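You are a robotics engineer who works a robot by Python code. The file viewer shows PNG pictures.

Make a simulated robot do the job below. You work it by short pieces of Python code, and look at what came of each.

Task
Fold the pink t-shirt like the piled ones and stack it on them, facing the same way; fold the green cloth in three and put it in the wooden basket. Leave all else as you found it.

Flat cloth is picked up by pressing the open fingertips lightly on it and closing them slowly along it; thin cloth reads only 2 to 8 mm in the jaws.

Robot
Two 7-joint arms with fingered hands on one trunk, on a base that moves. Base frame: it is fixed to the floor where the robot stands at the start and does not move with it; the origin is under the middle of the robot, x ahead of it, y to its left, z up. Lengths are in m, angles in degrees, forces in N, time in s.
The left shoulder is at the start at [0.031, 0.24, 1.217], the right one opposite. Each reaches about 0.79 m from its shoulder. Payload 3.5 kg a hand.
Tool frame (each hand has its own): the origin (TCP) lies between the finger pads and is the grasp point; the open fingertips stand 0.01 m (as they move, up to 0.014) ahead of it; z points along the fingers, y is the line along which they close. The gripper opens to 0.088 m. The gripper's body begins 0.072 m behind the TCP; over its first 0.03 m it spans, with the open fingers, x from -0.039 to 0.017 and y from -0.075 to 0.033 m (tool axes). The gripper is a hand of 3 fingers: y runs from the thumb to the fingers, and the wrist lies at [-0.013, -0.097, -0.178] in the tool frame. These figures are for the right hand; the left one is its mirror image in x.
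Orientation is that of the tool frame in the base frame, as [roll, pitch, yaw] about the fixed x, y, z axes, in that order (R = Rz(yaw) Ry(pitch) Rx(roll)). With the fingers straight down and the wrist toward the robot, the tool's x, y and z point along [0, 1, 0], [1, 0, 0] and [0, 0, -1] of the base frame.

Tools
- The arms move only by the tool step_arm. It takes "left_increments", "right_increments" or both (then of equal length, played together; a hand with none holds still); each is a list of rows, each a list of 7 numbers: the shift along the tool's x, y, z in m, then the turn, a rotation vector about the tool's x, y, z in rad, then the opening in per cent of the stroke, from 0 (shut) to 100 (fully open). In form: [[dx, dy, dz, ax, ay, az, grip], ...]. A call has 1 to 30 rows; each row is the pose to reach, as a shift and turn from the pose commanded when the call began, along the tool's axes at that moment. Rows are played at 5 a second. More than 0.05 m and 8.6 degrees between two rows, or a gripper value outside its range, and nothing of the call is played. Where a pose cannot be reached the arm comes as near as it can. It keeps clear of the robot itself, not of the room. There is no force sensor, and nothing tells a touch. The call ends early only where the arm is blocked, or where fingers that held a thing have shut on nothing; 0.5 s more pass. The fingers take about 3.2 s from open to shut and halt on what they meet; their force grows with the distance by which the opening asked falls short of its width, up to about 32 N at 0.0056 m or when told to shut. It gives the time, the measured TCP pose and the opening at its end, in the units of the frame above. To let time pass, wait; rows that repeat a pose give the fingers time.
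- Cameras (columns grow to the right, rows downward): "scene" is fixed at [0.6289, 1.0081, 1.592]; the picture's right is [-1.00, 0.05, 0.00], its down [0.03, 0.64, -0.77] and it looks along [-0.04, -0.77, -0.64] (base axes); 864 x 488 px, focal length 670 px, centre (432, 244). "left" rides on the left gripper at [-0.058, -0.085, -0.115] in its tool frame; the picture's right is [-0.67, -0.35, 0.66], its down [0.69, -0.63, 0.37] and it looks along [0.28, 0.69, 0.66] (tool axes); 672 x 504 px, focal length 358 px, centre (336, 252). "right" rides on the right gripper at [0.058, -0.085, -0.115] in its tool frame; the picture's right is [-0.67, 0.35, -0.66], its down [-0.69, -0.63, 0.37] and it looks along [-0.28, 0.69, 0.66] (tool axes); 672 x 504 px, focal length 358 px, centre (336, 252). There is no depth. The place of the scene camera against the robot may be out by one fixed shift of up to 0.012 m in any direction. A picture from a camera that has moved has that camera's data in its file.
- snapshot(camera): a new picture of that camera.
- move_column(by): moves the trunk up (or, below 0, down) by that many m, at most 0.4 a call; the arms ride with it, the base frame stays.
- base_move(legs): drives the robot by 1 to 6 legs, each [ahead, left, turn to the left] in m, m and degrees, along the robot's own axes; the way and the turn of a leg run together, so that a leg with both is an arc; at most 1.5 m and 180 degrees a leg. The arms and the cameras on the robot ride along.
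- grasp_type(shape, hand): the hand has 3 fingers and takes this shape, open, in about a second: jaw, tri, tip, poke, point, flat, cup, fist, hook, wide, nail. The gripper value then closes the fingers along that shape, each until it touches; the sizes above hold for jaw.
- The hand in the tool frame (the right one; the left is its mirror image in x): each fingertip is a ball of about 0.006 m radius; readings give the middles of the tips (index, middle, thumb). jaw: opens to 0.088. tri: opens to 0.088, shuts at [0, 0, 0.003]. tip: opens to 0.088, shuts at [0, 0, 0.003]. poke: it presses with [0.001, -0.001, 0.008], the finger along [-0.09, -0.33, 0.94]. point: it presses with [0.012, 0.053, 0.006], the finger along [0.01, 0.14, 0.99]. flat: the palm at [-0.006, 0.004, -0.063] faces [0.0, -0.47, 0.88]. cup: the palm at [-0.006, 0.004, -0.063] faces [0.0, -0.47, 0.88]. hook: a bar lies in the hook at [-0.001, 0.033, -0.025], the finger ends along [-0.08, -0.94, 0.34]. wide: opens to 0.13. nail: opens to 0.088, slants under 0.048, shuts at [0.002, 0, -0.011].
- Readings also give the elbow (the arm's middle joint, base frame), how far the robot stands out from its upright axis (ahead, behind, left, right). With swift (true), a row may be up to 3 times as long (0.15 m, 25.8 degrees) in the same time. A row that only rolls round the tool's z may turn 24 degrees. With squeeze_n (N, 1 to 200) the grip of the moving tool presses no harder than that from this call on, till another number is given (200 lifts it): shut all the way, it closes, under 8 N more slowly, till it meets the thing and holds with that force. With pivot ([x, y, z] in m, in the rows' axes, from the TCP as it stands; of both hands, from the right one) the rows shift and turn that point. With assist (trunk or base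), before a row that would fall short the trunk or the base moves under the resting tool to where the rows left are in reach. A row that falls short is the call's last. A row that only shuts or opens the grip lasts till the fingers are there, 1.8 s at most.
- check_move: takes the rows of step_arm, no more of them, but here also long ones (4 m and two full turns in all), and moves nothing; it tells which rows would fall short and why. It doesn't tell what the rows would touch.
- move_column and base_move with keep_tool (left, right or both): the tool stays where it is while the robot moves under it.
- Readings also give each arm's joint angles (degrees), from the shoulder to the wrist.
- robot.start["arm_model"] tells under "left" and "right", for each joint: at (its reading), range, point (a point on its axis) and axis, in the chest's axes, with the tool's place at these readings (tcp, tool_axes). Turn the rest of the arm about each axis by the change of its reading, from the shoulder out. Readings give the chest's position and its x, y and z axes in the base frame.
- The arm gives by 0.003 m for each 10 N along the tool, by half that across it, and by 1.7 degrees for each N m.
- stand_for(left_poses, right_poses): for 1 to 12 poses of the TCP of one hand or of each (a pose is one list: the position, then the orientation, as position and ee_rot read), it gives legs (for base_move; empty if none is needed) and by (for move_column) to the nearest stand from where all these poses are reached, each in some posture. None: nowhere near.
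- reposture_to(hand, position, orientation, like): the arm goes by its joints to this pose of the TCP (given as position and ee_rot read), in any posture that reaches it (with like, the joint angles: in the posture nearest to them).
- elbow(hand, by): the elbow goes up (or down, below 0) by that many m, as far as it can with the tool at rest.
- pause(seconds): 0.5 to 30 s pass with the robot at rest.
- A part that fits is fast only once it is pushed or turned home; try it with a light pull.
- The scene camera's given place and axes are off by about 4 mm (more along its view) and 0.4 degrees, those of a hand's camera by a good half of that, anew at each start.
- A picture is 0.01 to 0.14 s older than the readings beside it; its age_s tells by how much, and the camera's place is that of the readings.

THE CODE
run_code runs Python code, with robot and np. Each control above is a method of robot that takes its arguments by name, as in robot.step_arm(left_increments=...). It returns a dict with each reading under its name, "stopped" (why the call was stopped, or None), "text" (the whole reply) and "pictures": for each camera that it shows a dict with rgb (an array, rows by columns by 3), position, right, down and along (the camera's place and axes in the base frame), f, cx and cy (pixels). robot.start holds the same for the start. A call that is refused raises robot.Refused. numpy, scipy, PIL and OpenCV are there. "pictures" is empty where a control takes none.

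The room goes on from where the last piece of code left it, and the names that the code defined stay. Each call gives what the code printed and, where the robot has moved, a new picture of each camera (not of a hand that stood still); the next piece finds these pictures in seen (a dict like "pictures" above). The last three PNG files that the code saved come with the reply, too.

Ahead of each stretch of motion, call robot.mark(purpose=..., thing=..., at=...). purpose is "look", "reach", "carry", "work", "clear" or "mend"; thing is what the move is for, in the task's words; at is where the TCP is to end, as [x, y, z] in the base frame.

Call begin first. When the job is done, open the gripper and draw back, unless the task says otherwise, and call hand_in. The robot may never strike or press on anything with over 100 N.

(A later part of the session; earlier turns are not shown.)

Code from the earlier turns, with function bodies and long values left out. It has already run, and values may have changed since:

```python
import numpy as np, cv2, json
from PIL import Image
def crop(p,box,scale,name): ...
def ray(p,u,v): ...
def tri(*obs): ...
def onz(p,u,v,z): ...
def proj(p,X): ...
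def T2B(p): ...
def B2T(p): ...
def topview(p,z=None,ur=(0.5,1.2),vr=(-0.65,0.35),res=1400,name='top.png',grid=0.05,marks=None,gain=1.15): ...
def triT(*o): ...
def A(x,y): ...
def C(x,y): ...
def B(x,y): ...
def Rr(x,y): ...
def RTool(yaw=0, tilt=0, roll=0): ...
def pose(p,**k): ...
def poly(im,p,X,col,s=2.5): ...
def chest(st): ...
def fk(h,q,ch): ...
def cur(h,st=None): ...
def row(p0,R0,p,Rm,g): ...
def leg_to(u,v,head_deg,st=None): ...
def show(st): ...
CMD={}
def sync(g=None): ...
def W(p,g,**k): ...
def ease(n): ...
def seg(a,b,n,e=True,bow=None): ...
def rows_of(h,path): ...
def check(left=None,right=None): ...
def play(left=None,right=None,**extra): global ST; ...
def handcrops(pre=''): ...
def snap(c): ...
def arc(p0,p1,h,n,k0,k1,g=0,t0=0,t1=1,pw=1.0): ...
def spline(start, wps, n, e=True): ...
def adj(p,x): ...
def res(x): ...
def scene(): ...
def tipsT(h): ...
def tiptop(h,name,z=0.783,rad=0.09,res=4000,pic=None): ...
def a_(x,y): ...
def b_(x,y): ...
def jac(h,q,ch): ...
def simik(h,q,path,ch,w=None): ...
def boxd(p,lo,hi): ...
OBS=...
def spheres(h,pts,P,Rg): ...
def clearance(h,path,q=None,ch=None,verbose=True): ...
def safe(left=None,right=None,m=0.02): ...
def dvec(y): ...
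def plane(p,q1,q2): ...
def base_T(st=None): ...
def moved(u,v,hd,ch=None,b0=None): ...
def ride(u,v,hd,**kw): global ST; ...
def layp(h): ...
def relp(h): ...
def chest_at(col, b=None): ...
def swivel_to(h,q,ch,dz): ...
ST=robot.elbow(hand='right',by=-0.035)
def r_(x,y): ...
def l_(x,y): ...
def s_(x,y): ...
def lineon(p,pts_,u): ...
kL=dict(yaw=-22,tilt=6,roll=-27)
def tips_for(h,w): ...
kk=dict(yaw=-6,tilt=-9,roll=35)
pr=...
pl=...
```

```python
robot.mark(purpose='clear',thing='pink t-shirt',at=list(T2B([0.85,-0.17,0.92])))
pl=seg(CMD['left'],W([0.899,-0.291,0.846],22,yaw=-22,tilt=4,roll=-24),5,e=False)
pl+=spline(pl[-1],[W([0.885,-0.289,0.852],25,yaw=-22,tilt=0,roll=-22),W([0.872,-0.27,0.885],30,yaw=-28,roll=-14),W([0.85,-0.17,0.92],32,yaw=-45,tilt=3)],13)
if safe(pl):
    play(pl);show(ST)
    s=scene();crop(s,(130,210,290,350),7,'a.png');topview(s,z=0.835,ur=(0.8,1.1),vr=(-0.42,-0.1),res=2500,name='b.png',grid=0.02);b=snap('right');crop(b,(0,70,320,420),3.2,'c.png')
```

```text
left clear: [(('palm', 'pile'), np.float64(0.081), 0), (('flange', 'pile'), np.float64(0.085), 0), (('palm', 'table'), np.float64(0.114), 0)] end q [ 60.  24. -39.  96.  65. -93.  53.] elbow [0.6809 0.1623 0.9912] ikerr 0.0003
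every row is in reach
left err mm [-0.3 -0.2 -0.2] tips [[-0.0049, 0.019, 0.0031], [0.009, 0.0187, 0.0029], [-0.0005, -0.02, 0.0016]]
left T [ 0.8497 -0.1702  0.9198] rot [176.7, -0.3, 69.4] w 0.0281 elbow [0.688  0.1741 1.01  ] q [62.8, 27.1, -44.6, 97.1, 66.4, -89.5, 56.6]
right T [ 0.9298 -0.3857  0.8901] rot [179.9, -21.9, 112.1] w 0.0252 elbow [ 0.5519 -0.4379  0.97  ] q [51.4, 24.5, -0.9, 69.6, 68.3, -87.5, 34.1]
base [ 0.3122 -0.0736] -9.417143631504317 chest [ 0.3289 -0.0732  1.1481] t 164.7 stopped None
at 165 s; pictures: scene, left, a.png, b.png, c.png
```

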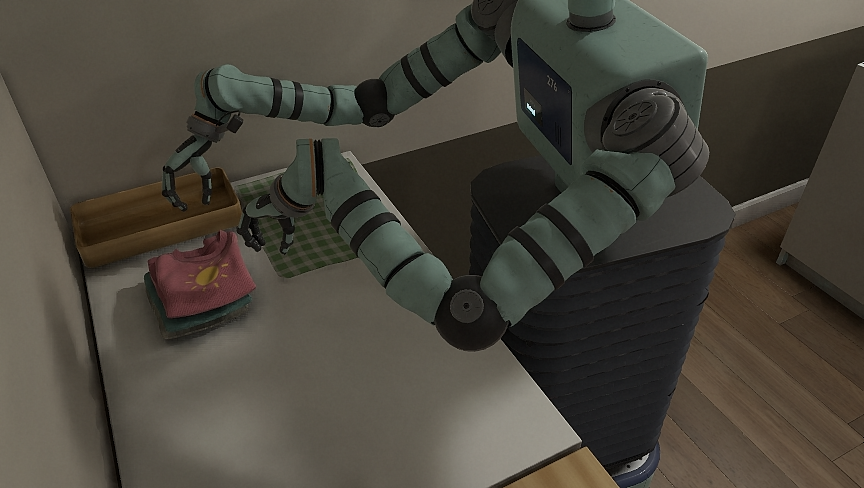

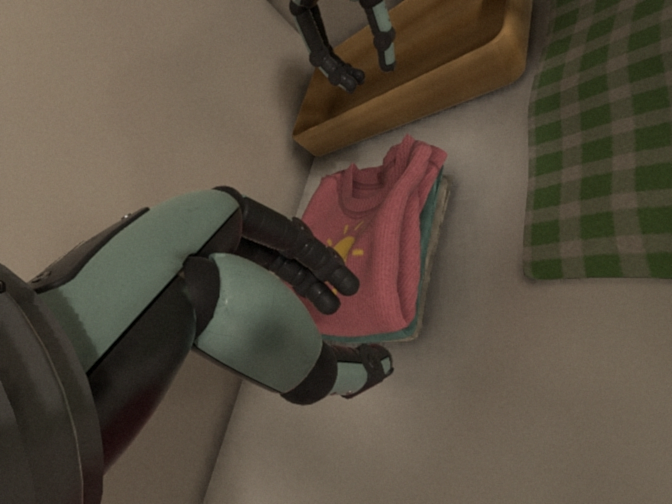

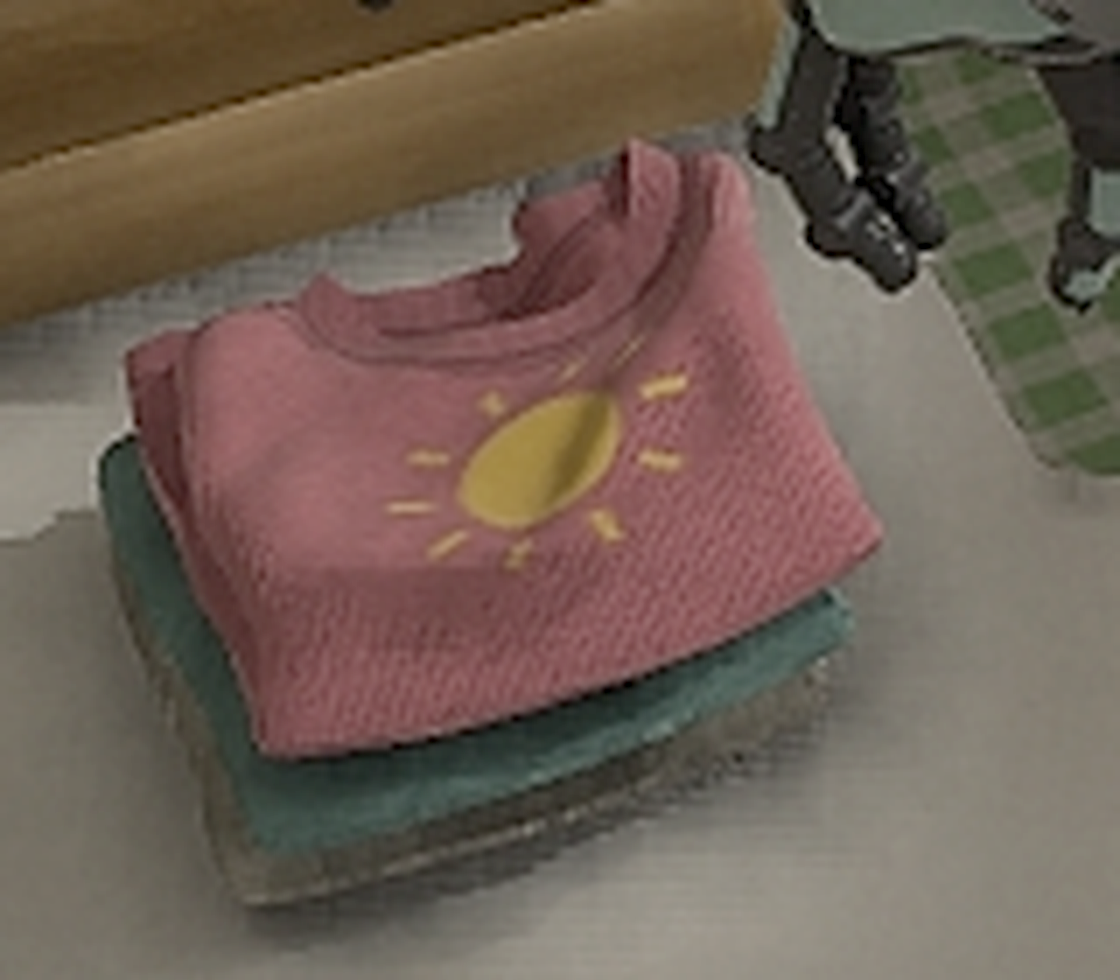

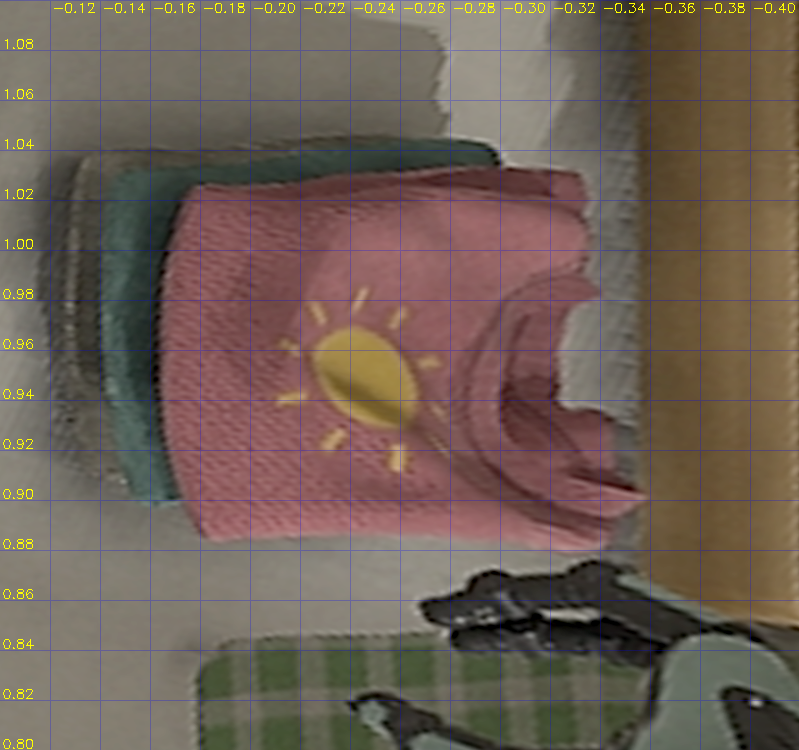

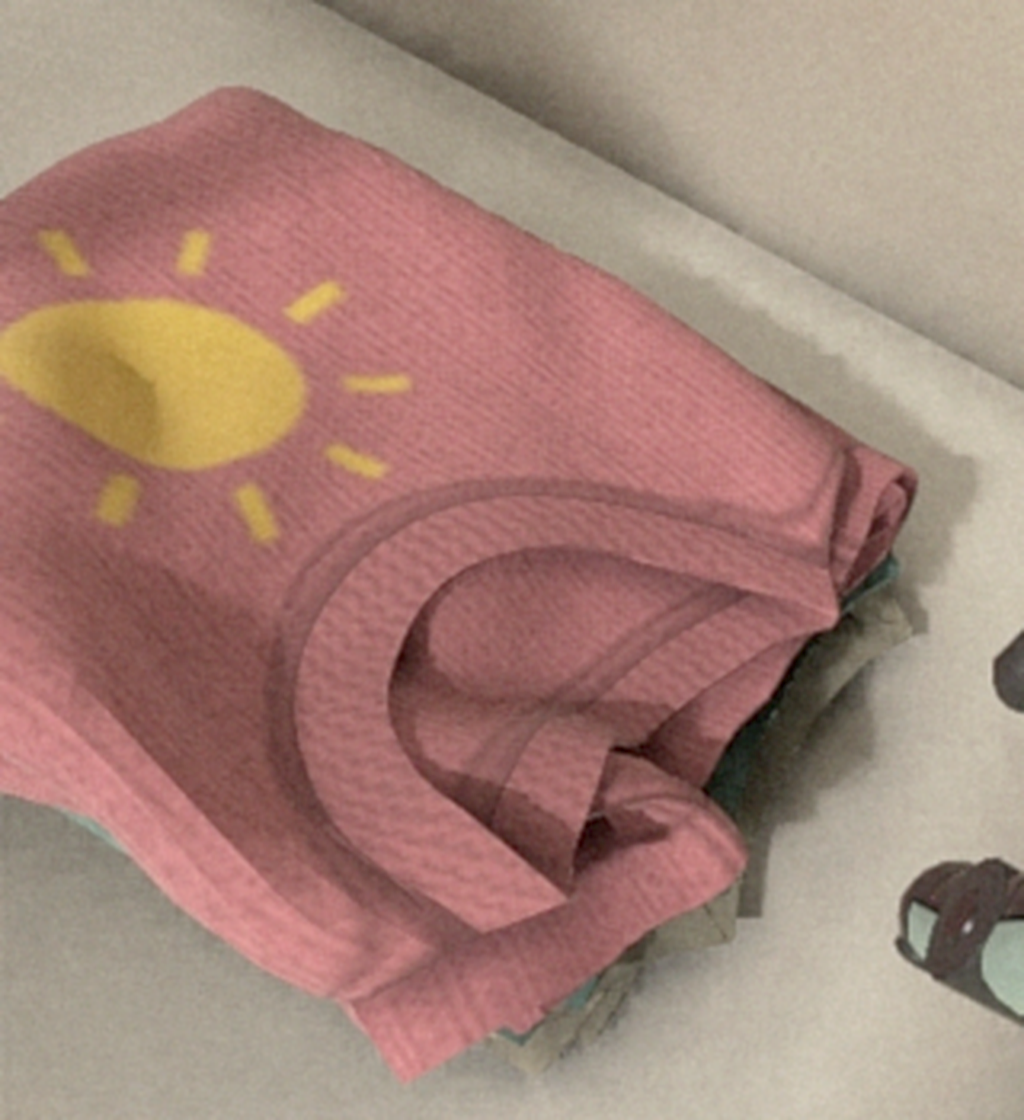

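```python
Lf,Rf,sf=seen['left'],b,s
crop(Lf,(290,120,470,350),5,'a.png')
def r_(x,y): return (Rf,x/3.2,70+y/3.2)
def s_(x,y): return (sf,130+x/7,210+y/7)
print('ray far',triT(r_(315,303),s_(430,458)))
print('ray farfold',triT(r_(194,253),s_(408,508)))
print('ray fold',triT(r_(63,253),s_(448,546)))
print('ray neck',triT(r_(256,513),s_(570,372)))
print('ray near neck',triT(r_(118,502),s_(628,352)))
print('near tip',triT(r_(567,903),s_(632,140)))
print('far tip',triT(r_(835,625),s_(322,275)))
print('near sh',triT(r_(335,1000),s_(730,158)))
print('far sh',triT(r_(850,455),s_(190,335)))
print('hem far',triT(r_(915,480),s_(125,358)))
print('fold far',triT(r_(235,88),s_(265,750)))
```

```text
ray far (array([ 0.9737, -0.2383,  0.8528]), array([0.001, 0.001]))
ray farfold (array([ 0.9768, -0.2181,  0.8535]), array([0.0046, 0.0046]))
ray fold (array([ 0.9688, -0.2033,  0.8506]), array([0.0073, 0.0073]))
ray neck (array([ 0.9367, -0.26  ,  0.847 ]), array([0., 0.]))
ray near neck (array([ 0.9235, -0.251 ,  0.8551]), array([0.0001, 0.0001]))
near tip (array([ 0.9035, -0.3371,  0.8508]), array([0.0005, 0.0005]))
far tip (array([ 0.9824, -0.3435,  0.8318]), array([0.0003, 0.0003]))
near sh (array([ 0.882 , -0.3207,  0.8488]), array([0.0007, 0.0007]))
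far sh (array([ 1.0164, -0.3263,  0.8397]), array([0.0011, 0.0011]))
hem far (array([ 1.0319, -0.3391,  0.828 ]), array([0.0002, 0.0002]))
fold far (array([ 1.0254, -0.1739,  0.8398]), array([0.0008, 0.0008]))
at 165 s; pictures: a.png
```

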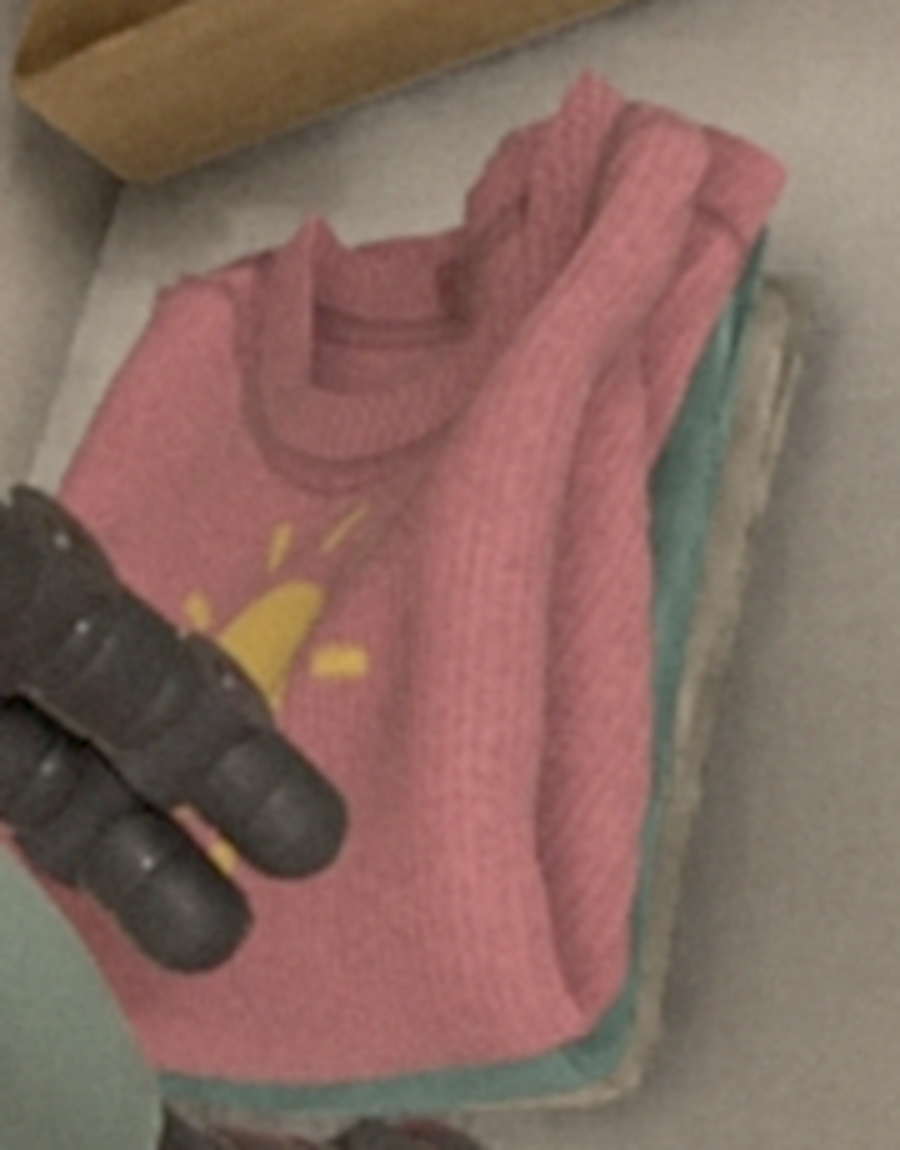

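```python
robot.mark(purpose='work',thing='pink t-shirt',at=list(T2B([0.91,-0.27,0.80])))
ST=robot.grasp_type(shape='flat',hand='left');show(ST);print(ST['left_fingertips'],ST['left_gripper_width'])
CMD['left']=(CMD['left'][0],CMD['left'][1],100)
OBS['pile']=([0.885,-0.35,0.78],[1.04,-0.165,0.835])
kp=dict(yaw=-70,tilt=27)
Rp=RTool(**kp)
def palmpose(p): return (T2B(p)-Rp@np.array([0.006,0.004,-0.063]),Rp,100)
g=palmpose([0.889,-0.222,0.842])
print(B2T(g[0]),[B2T(g[0]+Rp@np.array(t)) for t in ST['left_fingertips']])
pl=spline(CMD['left'],[palmpose([0.88,-0.205,0.90]),palmpose([0.889,-0.222,0.872]),g],12)
safe(pl)
```

```text
left T [ 0.8499 -0.1701  0.9193] rot [176.8, -0.3, 69.4] w 0.0807 elbow [0.688  0.1741 1.01  ] q [62.7, 27.1, -44.6, 97.1, 66.4, -89.5, 56.5]
right T [ 0.9299 -0.3858  0.89  ] rot [179.9, -21.9, 112.1] w 0.0252 elbow [ 0.5519 -0.4379  0.97  ] q [51.4, 24.5, -0.9, 69.6, 68.3, -87.5, 34.1]
base [ 0.3122 -0.0736] -9.417143631504317 chest [ 0.3291 -0.0733  1.1481] t 165.6 stopped None
[[-0.0091, 0.0768, -0.0156], [0.0085, 0.0839, -0.0116], [-0.0382, 0.0446, -0.0388]] 0.0807
[ 0.8919 -0.2476  0.7841] [array([ 0.9044, -0.3083,  0.8328]), array([ 0.9237, -0.31  ,  0.8325]), array([ 0.8636, -0.2814,  0.8389])]
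left clear: [(('palm', 'pile'), np.float64(-0.0), 11), (('flange', 'pile'), np.float64(0.005), 11), (('palm', 'table'), np.float64(0.04), 11)] end q [ 55.  13. -46.  55.  93. -31. -41.] elbow [0.6528 0.1178 0.956 ] ikerr 0.0002
at 166 s; pictures: scene, left
```

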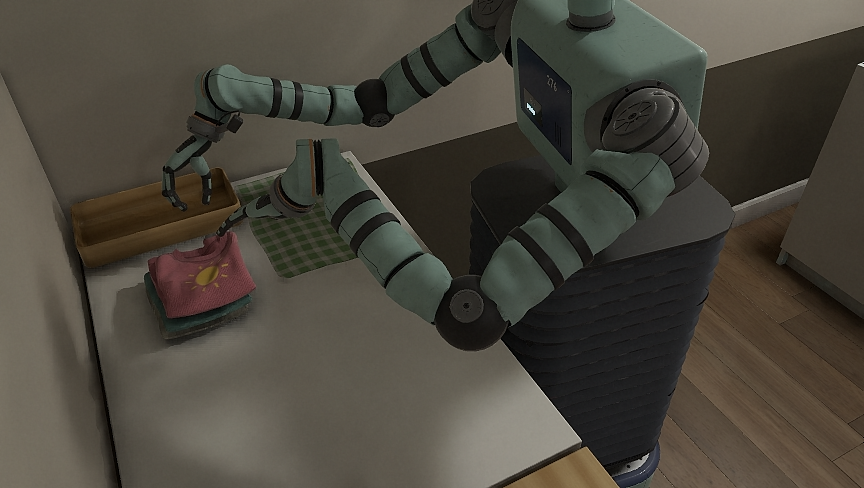

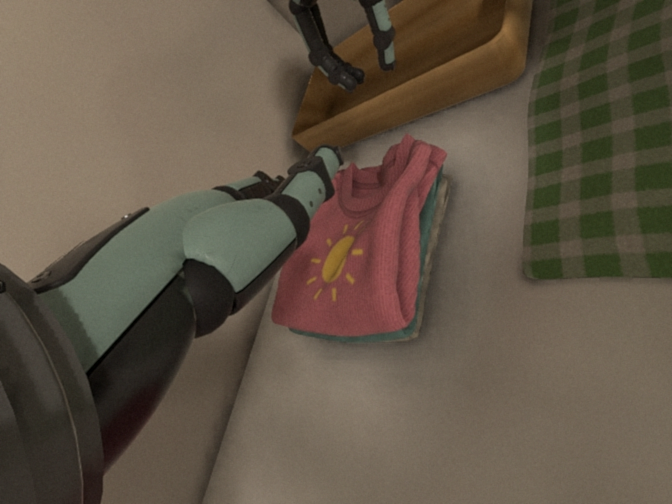

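```python
kp=dict(yaw=-70,tilt=30);Rp=RTool(**kp)
g=palmpose([0.889,-0.222,0.842])
print([B2T(g[0]+Rp@np.array(t)) for t in ST['left_fingertips']])
pl=spline(CMD['left'],[palmpose([0.882,-0.21,0.90]),palmpose([0.889,-0.222,0.872]),g],12)
pl+=[g]+spline(g,[palmpose([0.889,-0.222,0.87]),palmpose([0.86,-0.20,0.93])],8)
clearance('left',pl)
if 'every row' in check(pl):
    play(pl[:13]);print(B2T(ST['left_position']))
    robot.mark(purpose='clear',thing='pink t-shirt',at=list(pl[-1][0]))
    play(pl[13:]);show(ST)
    s=scene();crop(s,(130,210,290,350),7,'a.png');b=snap('right');crop(b,(0,70,320,420),3.2,'c.png')
```

```text
[array([ 0.9045, -0.3087,  0.8374]), array([ 0.9238, -0.3103,  0.8374]), array([ 0.8636, -0.2815,  0.8413])]
left clear: [(('palm', 'pile'), np.float64(-0.003), 11), (('flange', 'pile'), np.float64(0.003), 12), (('palm', 'table'), np.float64(0.035), 11)] end q [ 56.  27. -51.  83.  74. -32.  -5.] elbow [0.67   0.1853 0.9783] ikerr 0.0002
every row is in reach
left err mm [ 0.2 -0.1 -0.5] tips [[-0.0099, 0.081, -0.0208], [0.0094, 0.0888, -0.0166], [-0.0339, 0.047, -0.0401]]
[ 0.8931 -0.2505  0.7849]
left err mm [-0.   0.   0.1] tips [[-0.0099, 0.081, -0.0208], [0.0094, 0.0888, -0.0166], [-0.0339, 0.047, -0.0401]]
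left T [ 0.8639 -0.2284  0.8735] rot [149.9, -0.3, 44.5] w 0.0 elbow [0.6633 0.1852 0.972 ] q [54.8, 26.3, -48.3, 83.5, 71.9, -33.7, -4.8]
right T [ 0.9298 -0.3857  0.8901] rot [179.9, -21.9, 112.1] w 0.0252 elbow [ 0.5519 -0.4379  0.97  ] q [51.4, 24.5, -0.9, 69.7, 68.3, -87.5, 34.1]
base [ 0.3122 -0.0736] -9.417143631504317 chest [ 0.329  -0.0732  1.148 ] t 171.2 stopped None
at 171 s; pictures: scene, left, a.png, c.png
```

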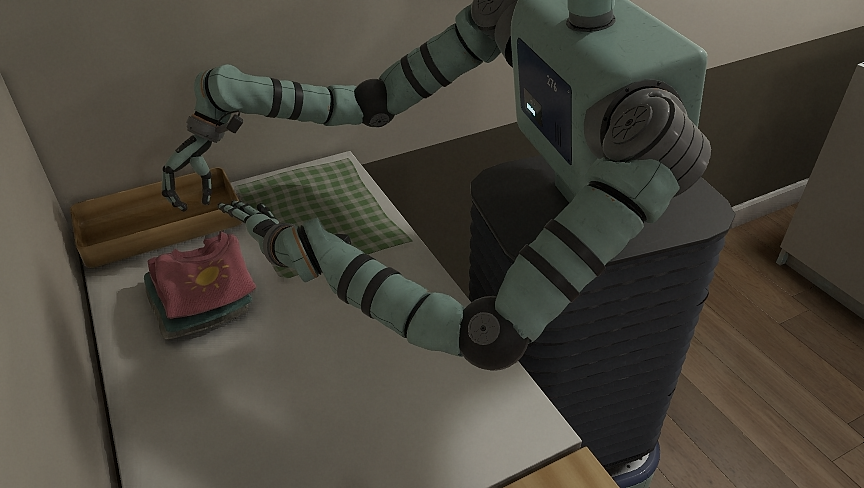

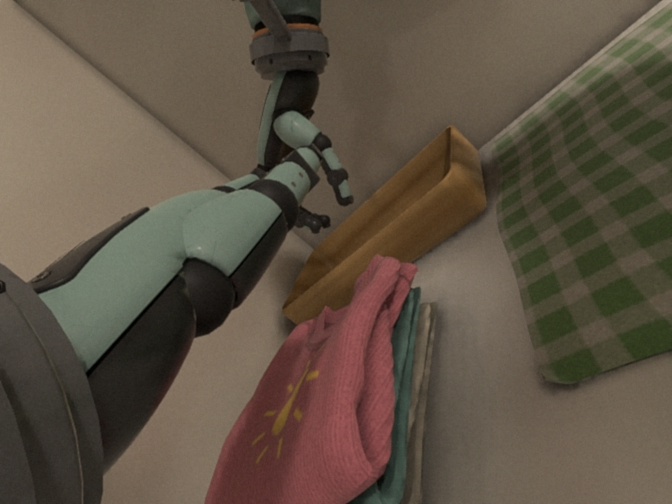

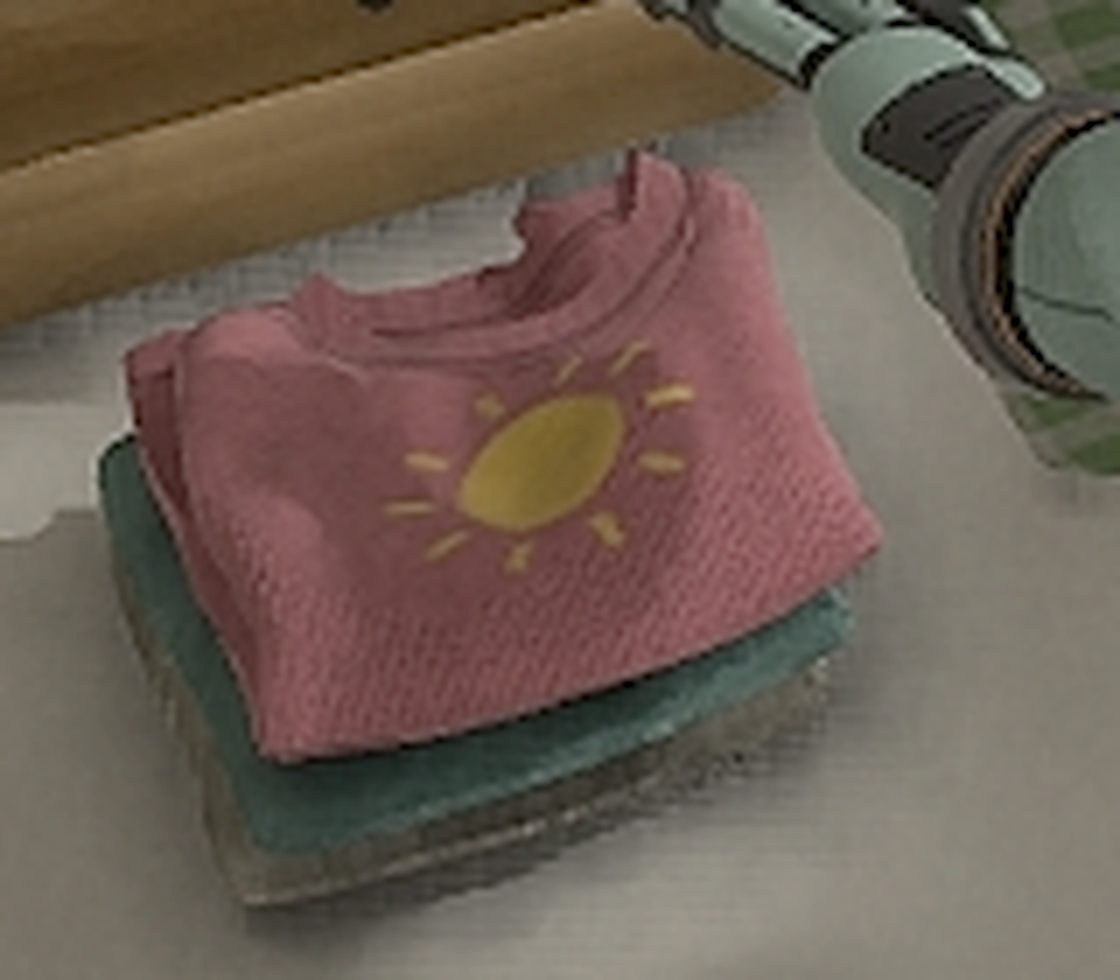

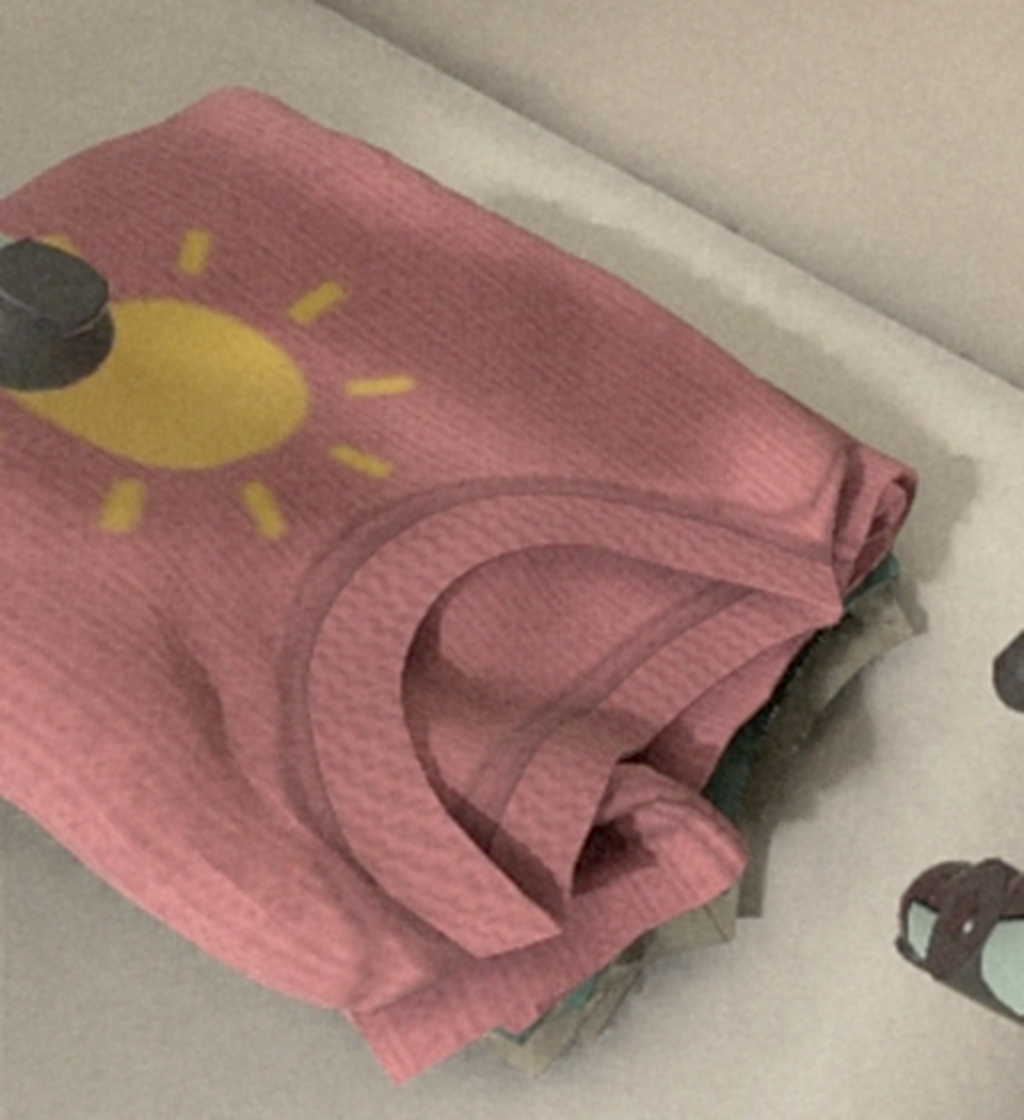

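```python
topview(s,z=0.784,ur=(0.52,0.9),vr=(-0.62,-0.18),res=2400,name='a.png',grid=0.02);
def green_seq(D,yl=-70,yr=70):
    z=0.789;uL,uR=0.812,0.602;out={}
    for h,u,y,v0,v1 in (('left',uL,yl,-0.252,-0.543),('right',uR,yr,-0.244,-0.535)):
        sg=-1 if h=='left' else 1   # +1: fingers on the +v side
        k=dict(yaw=y)
        p=[W([u,v0,0.85],30,**k),W([u,v0,z],30,**k),W([u,v0+D/2,z+0.01],0,**k),W([u,v0+D,z+0.015],0,**k),
           W([u,v0+D-0.08,0.865],0,yaw=y,tilt=10*sg),W([u,v0+D-0.165,0.80],0,yaw=y,tilt=22*sg),W([u,v0+D-0.21,0.80],25,**k),
           W([u,v1+D,0.83],30,**k),W([u,v1+D,z],30,**k),W([u,v1+D+0.08,0.865],0,yaw=y,tilt=-10*sg),W([u,v1+D+0.165,0.80],0,yaw=y,tilt=-22*sg),W([u,v1+D+0.21,0.80],25,**k)]
        out[h]=p
    return out
for col in (0,-0.03):
  for D in (0.18,0.24):
    ch=chest_at(col);print(col,D)
    gs=green_seq(D)
    for h in ('left','right'):
        q=ST[h+'_joint angles'];P,Rg,_=fk(h,q,ch)
        c,o=clearance(h,spline((P,Rg,30),gs[h],60,e=False),q=q,ch=ch);Q=np.array([x[0] for x in o]);print('  min',Q.min(0).round(),'max',Q.max(0).round())
```

```text
0 0.18
left clear: [(('flange', 'table'), np.float64(0.064), 43), (('palm', 'table'), np.float64(0.067), 55), (('palm', 'pile'), np.float64(0.069), 43)] end q [  77.   28. -103.   73.   85.  -20.   13.] elbow [0.6948 0.1543 1.1463] ikerr 0.1025
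  min [  46.  -13. -103.   12.   60.  -72.  -11.] max [ 77.  37. -49.  83.  95.  -4.  19.]
right clear: [(('elbow', 'wallR'), np.float64(0.051), 44), (('forearm', 'wallR'), np.float64(0.065), 44), (('palm', 'table'), np.float64(0.069), 37)] end q [  9.  18. -37. 114.  64. -89.  -8.] elbow [ 0.3452 -0.3971  0.928 ] ikerr 0.0002
  min [  -5.    0.  -41.   81.   52. -114.  -44.] max [ 46.  35.  -1. 129.  97. -87.  39.]
0 0.24
left clear: [(('palm', 'table'), np.float64(0.065), 55), (('flange', 'table'), np.float64(0.068), 55), (('palm', 'pile'), np.float64(0.069), 10)] end q [ 56.  37. -73.  81.  80. -40.   2.] elbow [0.6547 0.2337 1.0804] ikerr 0.0002
  min [ 42. -10. -73.  21.  67. -72. -30.] max [ 67.  45. -50.  89.  89. -18.  16.]
right clear: [(('palm', 'table'), np.float64(0.07), 38), (('elbow', 'wallR'), np.float64(0.073), 6), (('flange', 'table'), np.float64(0.074), 38)] end q [ 13.  12. -45. 110.  57. -87.  -2.] elbow [ 0.3681 -0.3661  0.9247] ikerr 0.0001
  min [  -4.   -7.  -46.   81.   45. -117.  -40.] max [ 46.  29.  -1. 129.  88. -81.  39.]
-0.03 0.18
left clear: [(('palm', 'table'), np.float64(0.068), 55), (('palm', 'pile'), np.float64(0.069), 9), (('flange', 'pile'), np.float64(0.071), 9)] end q [ 98. -25. -34. -59. 141. -59. -92.] elbow [ 0.5821 -0.1045  1.1697] ikerr 0.0523
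  min [  48.  -31.  -67.  -60.   67.  -77. -113.] max [106.  41. -27.  91. 165. -39.  23.]
right clear: [(('elbow', 'wallR'), np.float64(0.04), 50), (('forearm', 'wallR'), np.float64(0.058), 44), (('palm', 'table'), np.float64(0.067), 36)] end q [ 12.  20. -37. 121.  67. -94.  -0.] elbow [ 0.3619 -0.4089  0.8987] ikerr 0.0003
  min [  -4.    2.  -42.   81.   55. -120.  -38.] max [ 46.  37.  -1. 133. 101. -90.  39.]
-0.03 0.24
left clear: [(('palm', 'table'), np.float64(0.066), 55), (('palm', 'pile'), np.float64(0.069), 8), (('flange', 'table'), np.float64(0.069), 55)] end q [ 54.  40. -65.  89.  77. -50.   8.] elbow [0.6566 0.2483 1.0416] ikerr 0.0002
  min [ 44.  -0. -67.  44.  67. -77. -11.] max [ 69.  49. -50.  96.  87. -24.  22.]
right clear: [(('elbow', 'wallR'), np.float64(0.063), 44), (('palm', 'table'), np.float64(0.067), 37), (('flange', 'table'), np.float64(0.071), 37)] end q [ 17.  14. -46. 116.  60. -93.   7.] elbow [ 0.3888 -0.3777  0.8955] ikerr 0.0001
  min [  -4.   -6.  -48.   82.   47. -121.  -35.] max [ 45.  32.  -1. 133.  92. -84.  39.]
at 171 s; pictures: a.png
```

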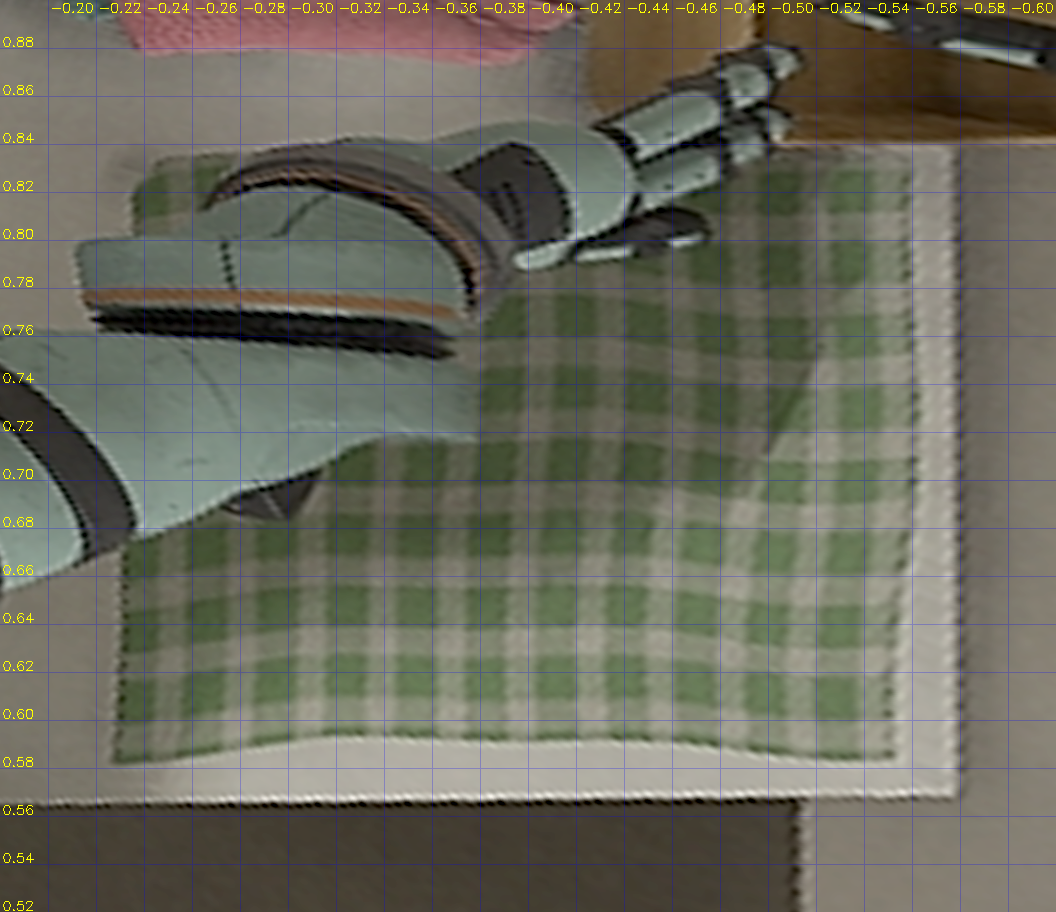

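```python
show(ST)
p=scene()
topview(p,z=0.781,ur=(0.5,1.2),vr=(-0.65,0.3),name='top.png')
```

```text
left T [ 0.8639 -0.2284  0.8735] rot [149.9, -0.3, 44.5] w 0.0 elbow [0.6633 0.1852 0.972 ] q [54.8, 26.3, -48.3, 83.5, 71.9, -33.7, -4.8]
right T [ 0.9298 -0.3857  0.8901] rot [179.9, -21.9, 112.1] w 0.0252 elbow [ 0.5519 -0.4379  0.97  ] q [51.4, 24.5, -0.9, 69.7, 68.3, -87.5, 34.1]
base [ 0.3122 -0.0736] -9.417143631504317 chest [ 0.329  -0.0732  1.148 ] t 171.2 stopped None
at 171 s; pictures: top.png
```

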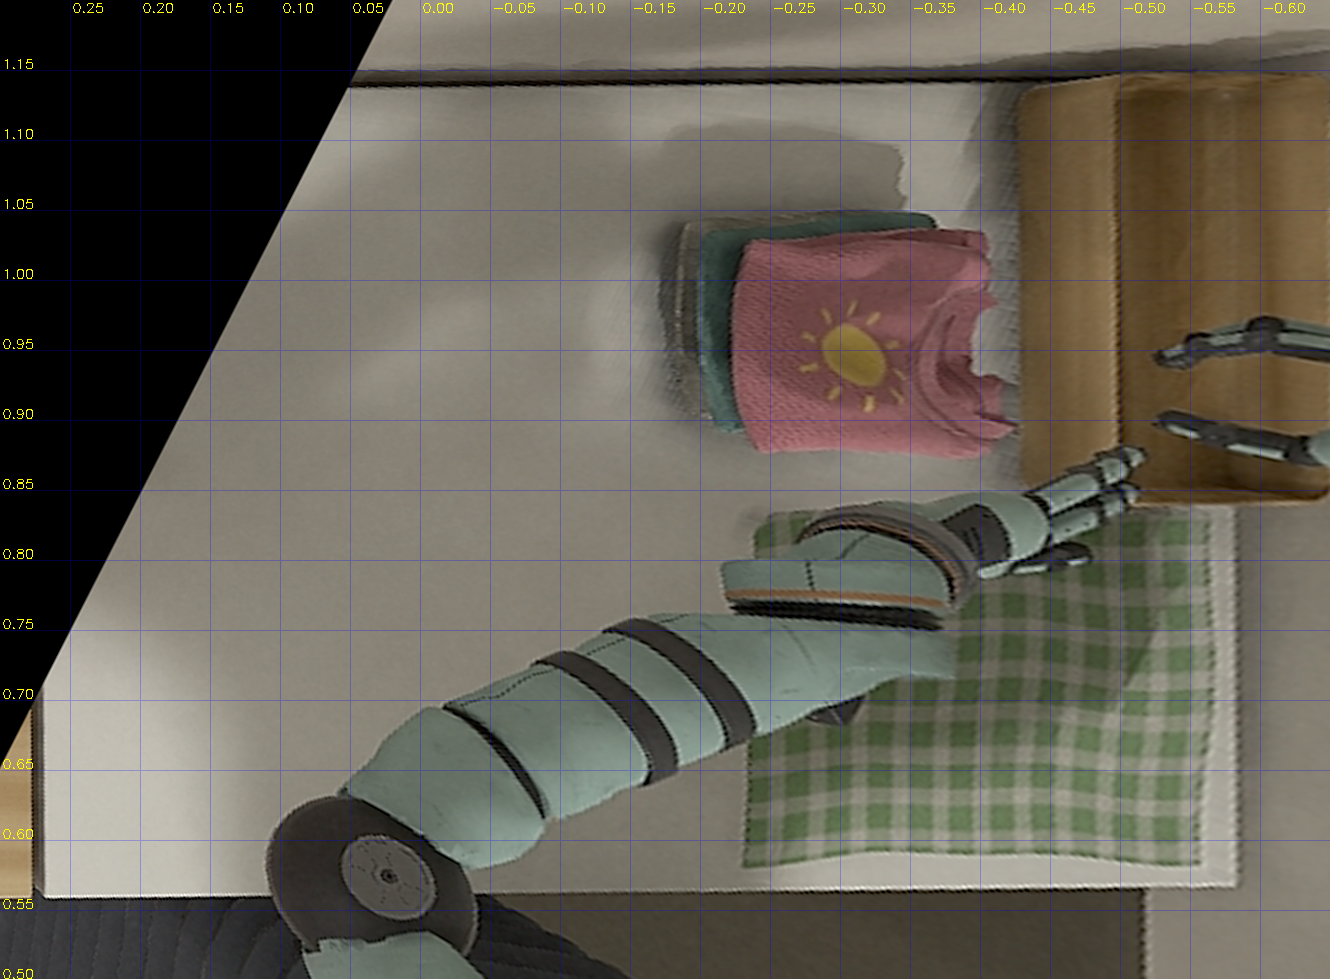

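```python
Image.fromarray(np.array(p['rgb']).astype(np.uint8)).resize((1728,976),Image.LANCZOS).save('sc.png')
for h in ('left','right'):
    q=snap(h);Image.fromarray(np.array(q['rgb']).astype(np.uint8)).save(h+'.png')
print(OBS)
print(ST['text'])
```

```text
{'table': ([0.555, -0.58, 0.74], [1.135, 0.27, 0.782]), 'basket': ([0.84, -0.578, 0.78], [1.135, -0.424, 0.834]), 'box': ([0.835, 0.29, 0.78], [1.1, 0.6, 0.842]), 'table2': ([0.55, 0.28, 0.7], [1.13, 1.2, 0.78]), 'pile': ([0.885, -0.35, 0.78], [1.04, -0.165, 0.835])}
t: 171.2
left_position: [0.8816, 0.1461, 0.8735]
left_ee_rot: [149.9, -0.3, 44.5]
left_gripper_width: 0.0
left_shape: flat
left_fingertips: [[-0.0099, 0.081, -0.0208], [0.0094, 0.0888, -0.0166], [-0.0339, 0.047, -0.0401]]
left_joint angles: [54.8, 26.3, -48.3, 83.5, 71.9, -33.7, -4.8]
left_elbow: [0.529, 0.441, 0.972]
right_position: [1.0062, 0.0297, 0.8901]
right_ee_rot: [179.9, -21.9, 112.1]
right_gripper_width: 0.0252
right_shape: jaw
right_fingertips: [[0.0049, 0.018, 0.0037], [-0.0094, 0.0173, 0.0027], [0.0, -0.0192, 0.0025]]
right_joint angles: [51.4, 24.5, -0.9, 69.7, 68.3, -87.5, 34.1]
right_elbow: [0.683, -0.173, 0.97]
left joints allow a turn about the tool's z of: [100.0, -70.0]
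trunk travel left (down, up): [-0.225, 0.23]
robot x, y, heading: [0.3149, 0.0609, 14.8]
stands out: [0.71, 0.25, 0.38, 0.39]
chest position: [0.3301, 0.0682, 1.148]
chest axes: [[0.9575, 0.2501, -0.1435], [-0.2527, 0.9675, 0.0004], [0.1389, 0.0359, 0.9897]]
at 171 s; pictures: sc.png, left.png, right.png
```

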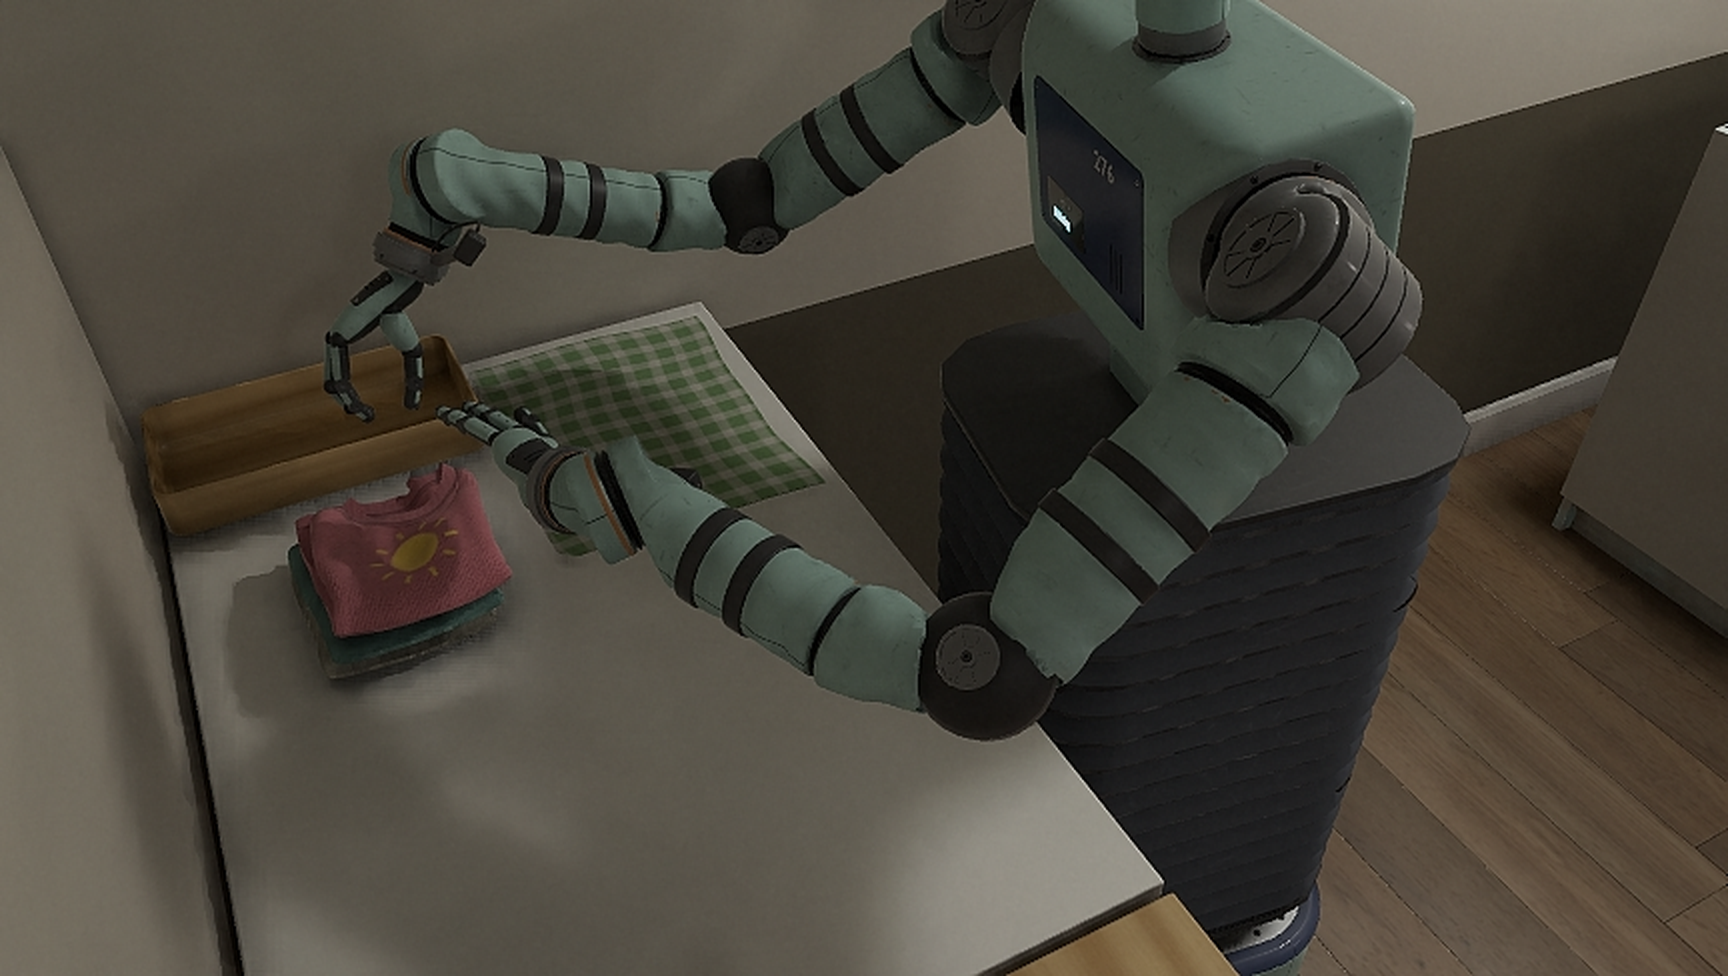

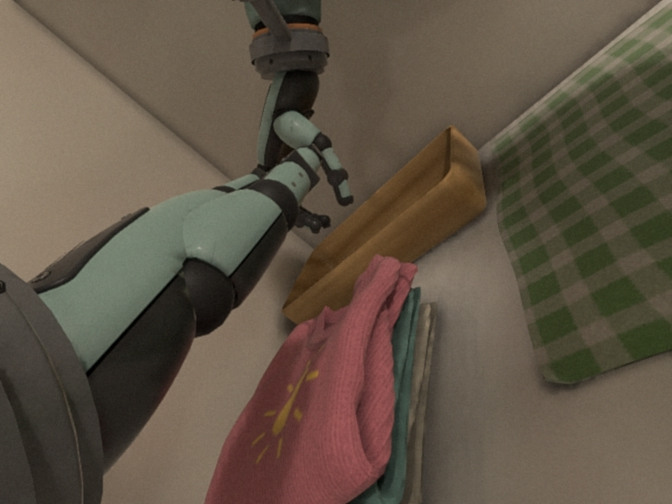

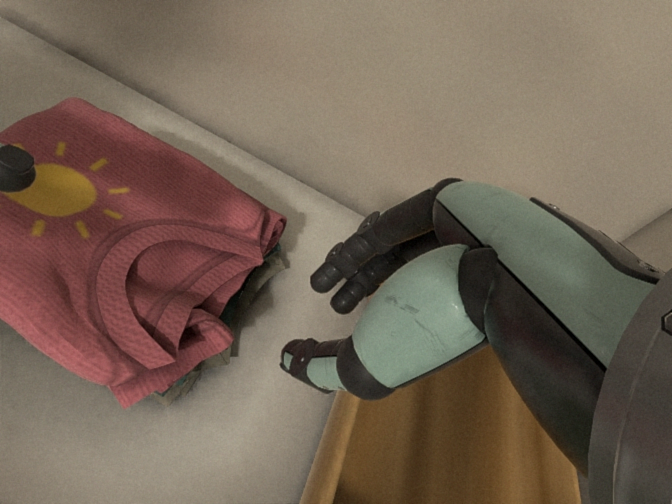

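```python
pl=snap('left')
topview(pl,z=0.782,ur=(0.68,0.9),vr=(-0.42,-0.18),res=4000,name='l_top.png',grid=0.02)
topview(p,z=0.782,ur=(0.54,0.88),vr=(-0.6,-0.18),res=3000,name='s_top.png',grid=0.02)
ch=chest_at(-0.03)
print(B2T(chest(ST)[0]),B2T(chest_at(-0.07)[0]),B2T(ch[0]))
gs=green_seq(0.24)
up=np.array([0,0,0.04])
for h in ('left','right'):
    s=(CMD[h][0]+up,CMD[h][1],CMD[h][2])
    q=simik(h,ST[h+'_joint angles'],[s],ch)[-1][0]
    if h=='right': pa=spline(s,[W([0.72,-0.37,0.91],30,yaw=30),gs[h][0]],12)
    else: pa=spline(s,[gs[h][0]],12)
    for a,b in zip(gs[h][:-1],gs[h][1:]): pa+=seg(a,b,5)
    c,o=clearance(h,pa,q=q,ch=ch)
    Q=np.array([x[0] for x in o]);print(Q.min(0).round(),Q.max(0).round())
    print([ (j['range']) for j in robot.start['arm_model'][h]['joints']] if 'joints' in robot.start['arm_model'][h] else robot.start['arm_model'][h].keys())
```

```text
[ 0.329  -0.0732  1.148 ] [ 0.3334 -0.0771  1.1455] [ 0.319  -0.0748  1.1875]
left clear: [(('palm', 'table'), np.float64(0.065), 61), (('flange', 'table'), np.float64(0.068), 61), (('palm', 'pile'), np.float64(0.069), 16)] end q [ 56.  41. -68.  89.  78. -48.   9.] elbow [0.6615 0.2486 1.0502] ikerr 0.0002
[ 45.   0. -69.  44.  66. -76. -10.] [ 70.  50. -50.  96.  88. -21.  22.]
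dict_keys(['at', 'range', 'point', 'axis', 'slides', 'tcp', 'tool_axes'])
right clear: [(('elbow', 'wallR'), np.float64(0.04), 6), (('palm', 'table'), np.float64(0.065), 36), (('forearm', 'wallR'), np.float64(0.065), 6)] end q [ 17.  15. -46. 116.  60. -92.   7.] elbow [ 0.3912 -0.3804  0.8966] ikerr 0.0002
[  -3.   -5.  -49.   73.   48. -122.  -36.] [ 48.  35.  -2. 130.  93. -82.  33.]
dict_keys(['at', 'range', 'point', 'axis', 'slides', 'tcp', 'tool_axes'])
at 171 s; pictures: l_top.png, s_top.png
```

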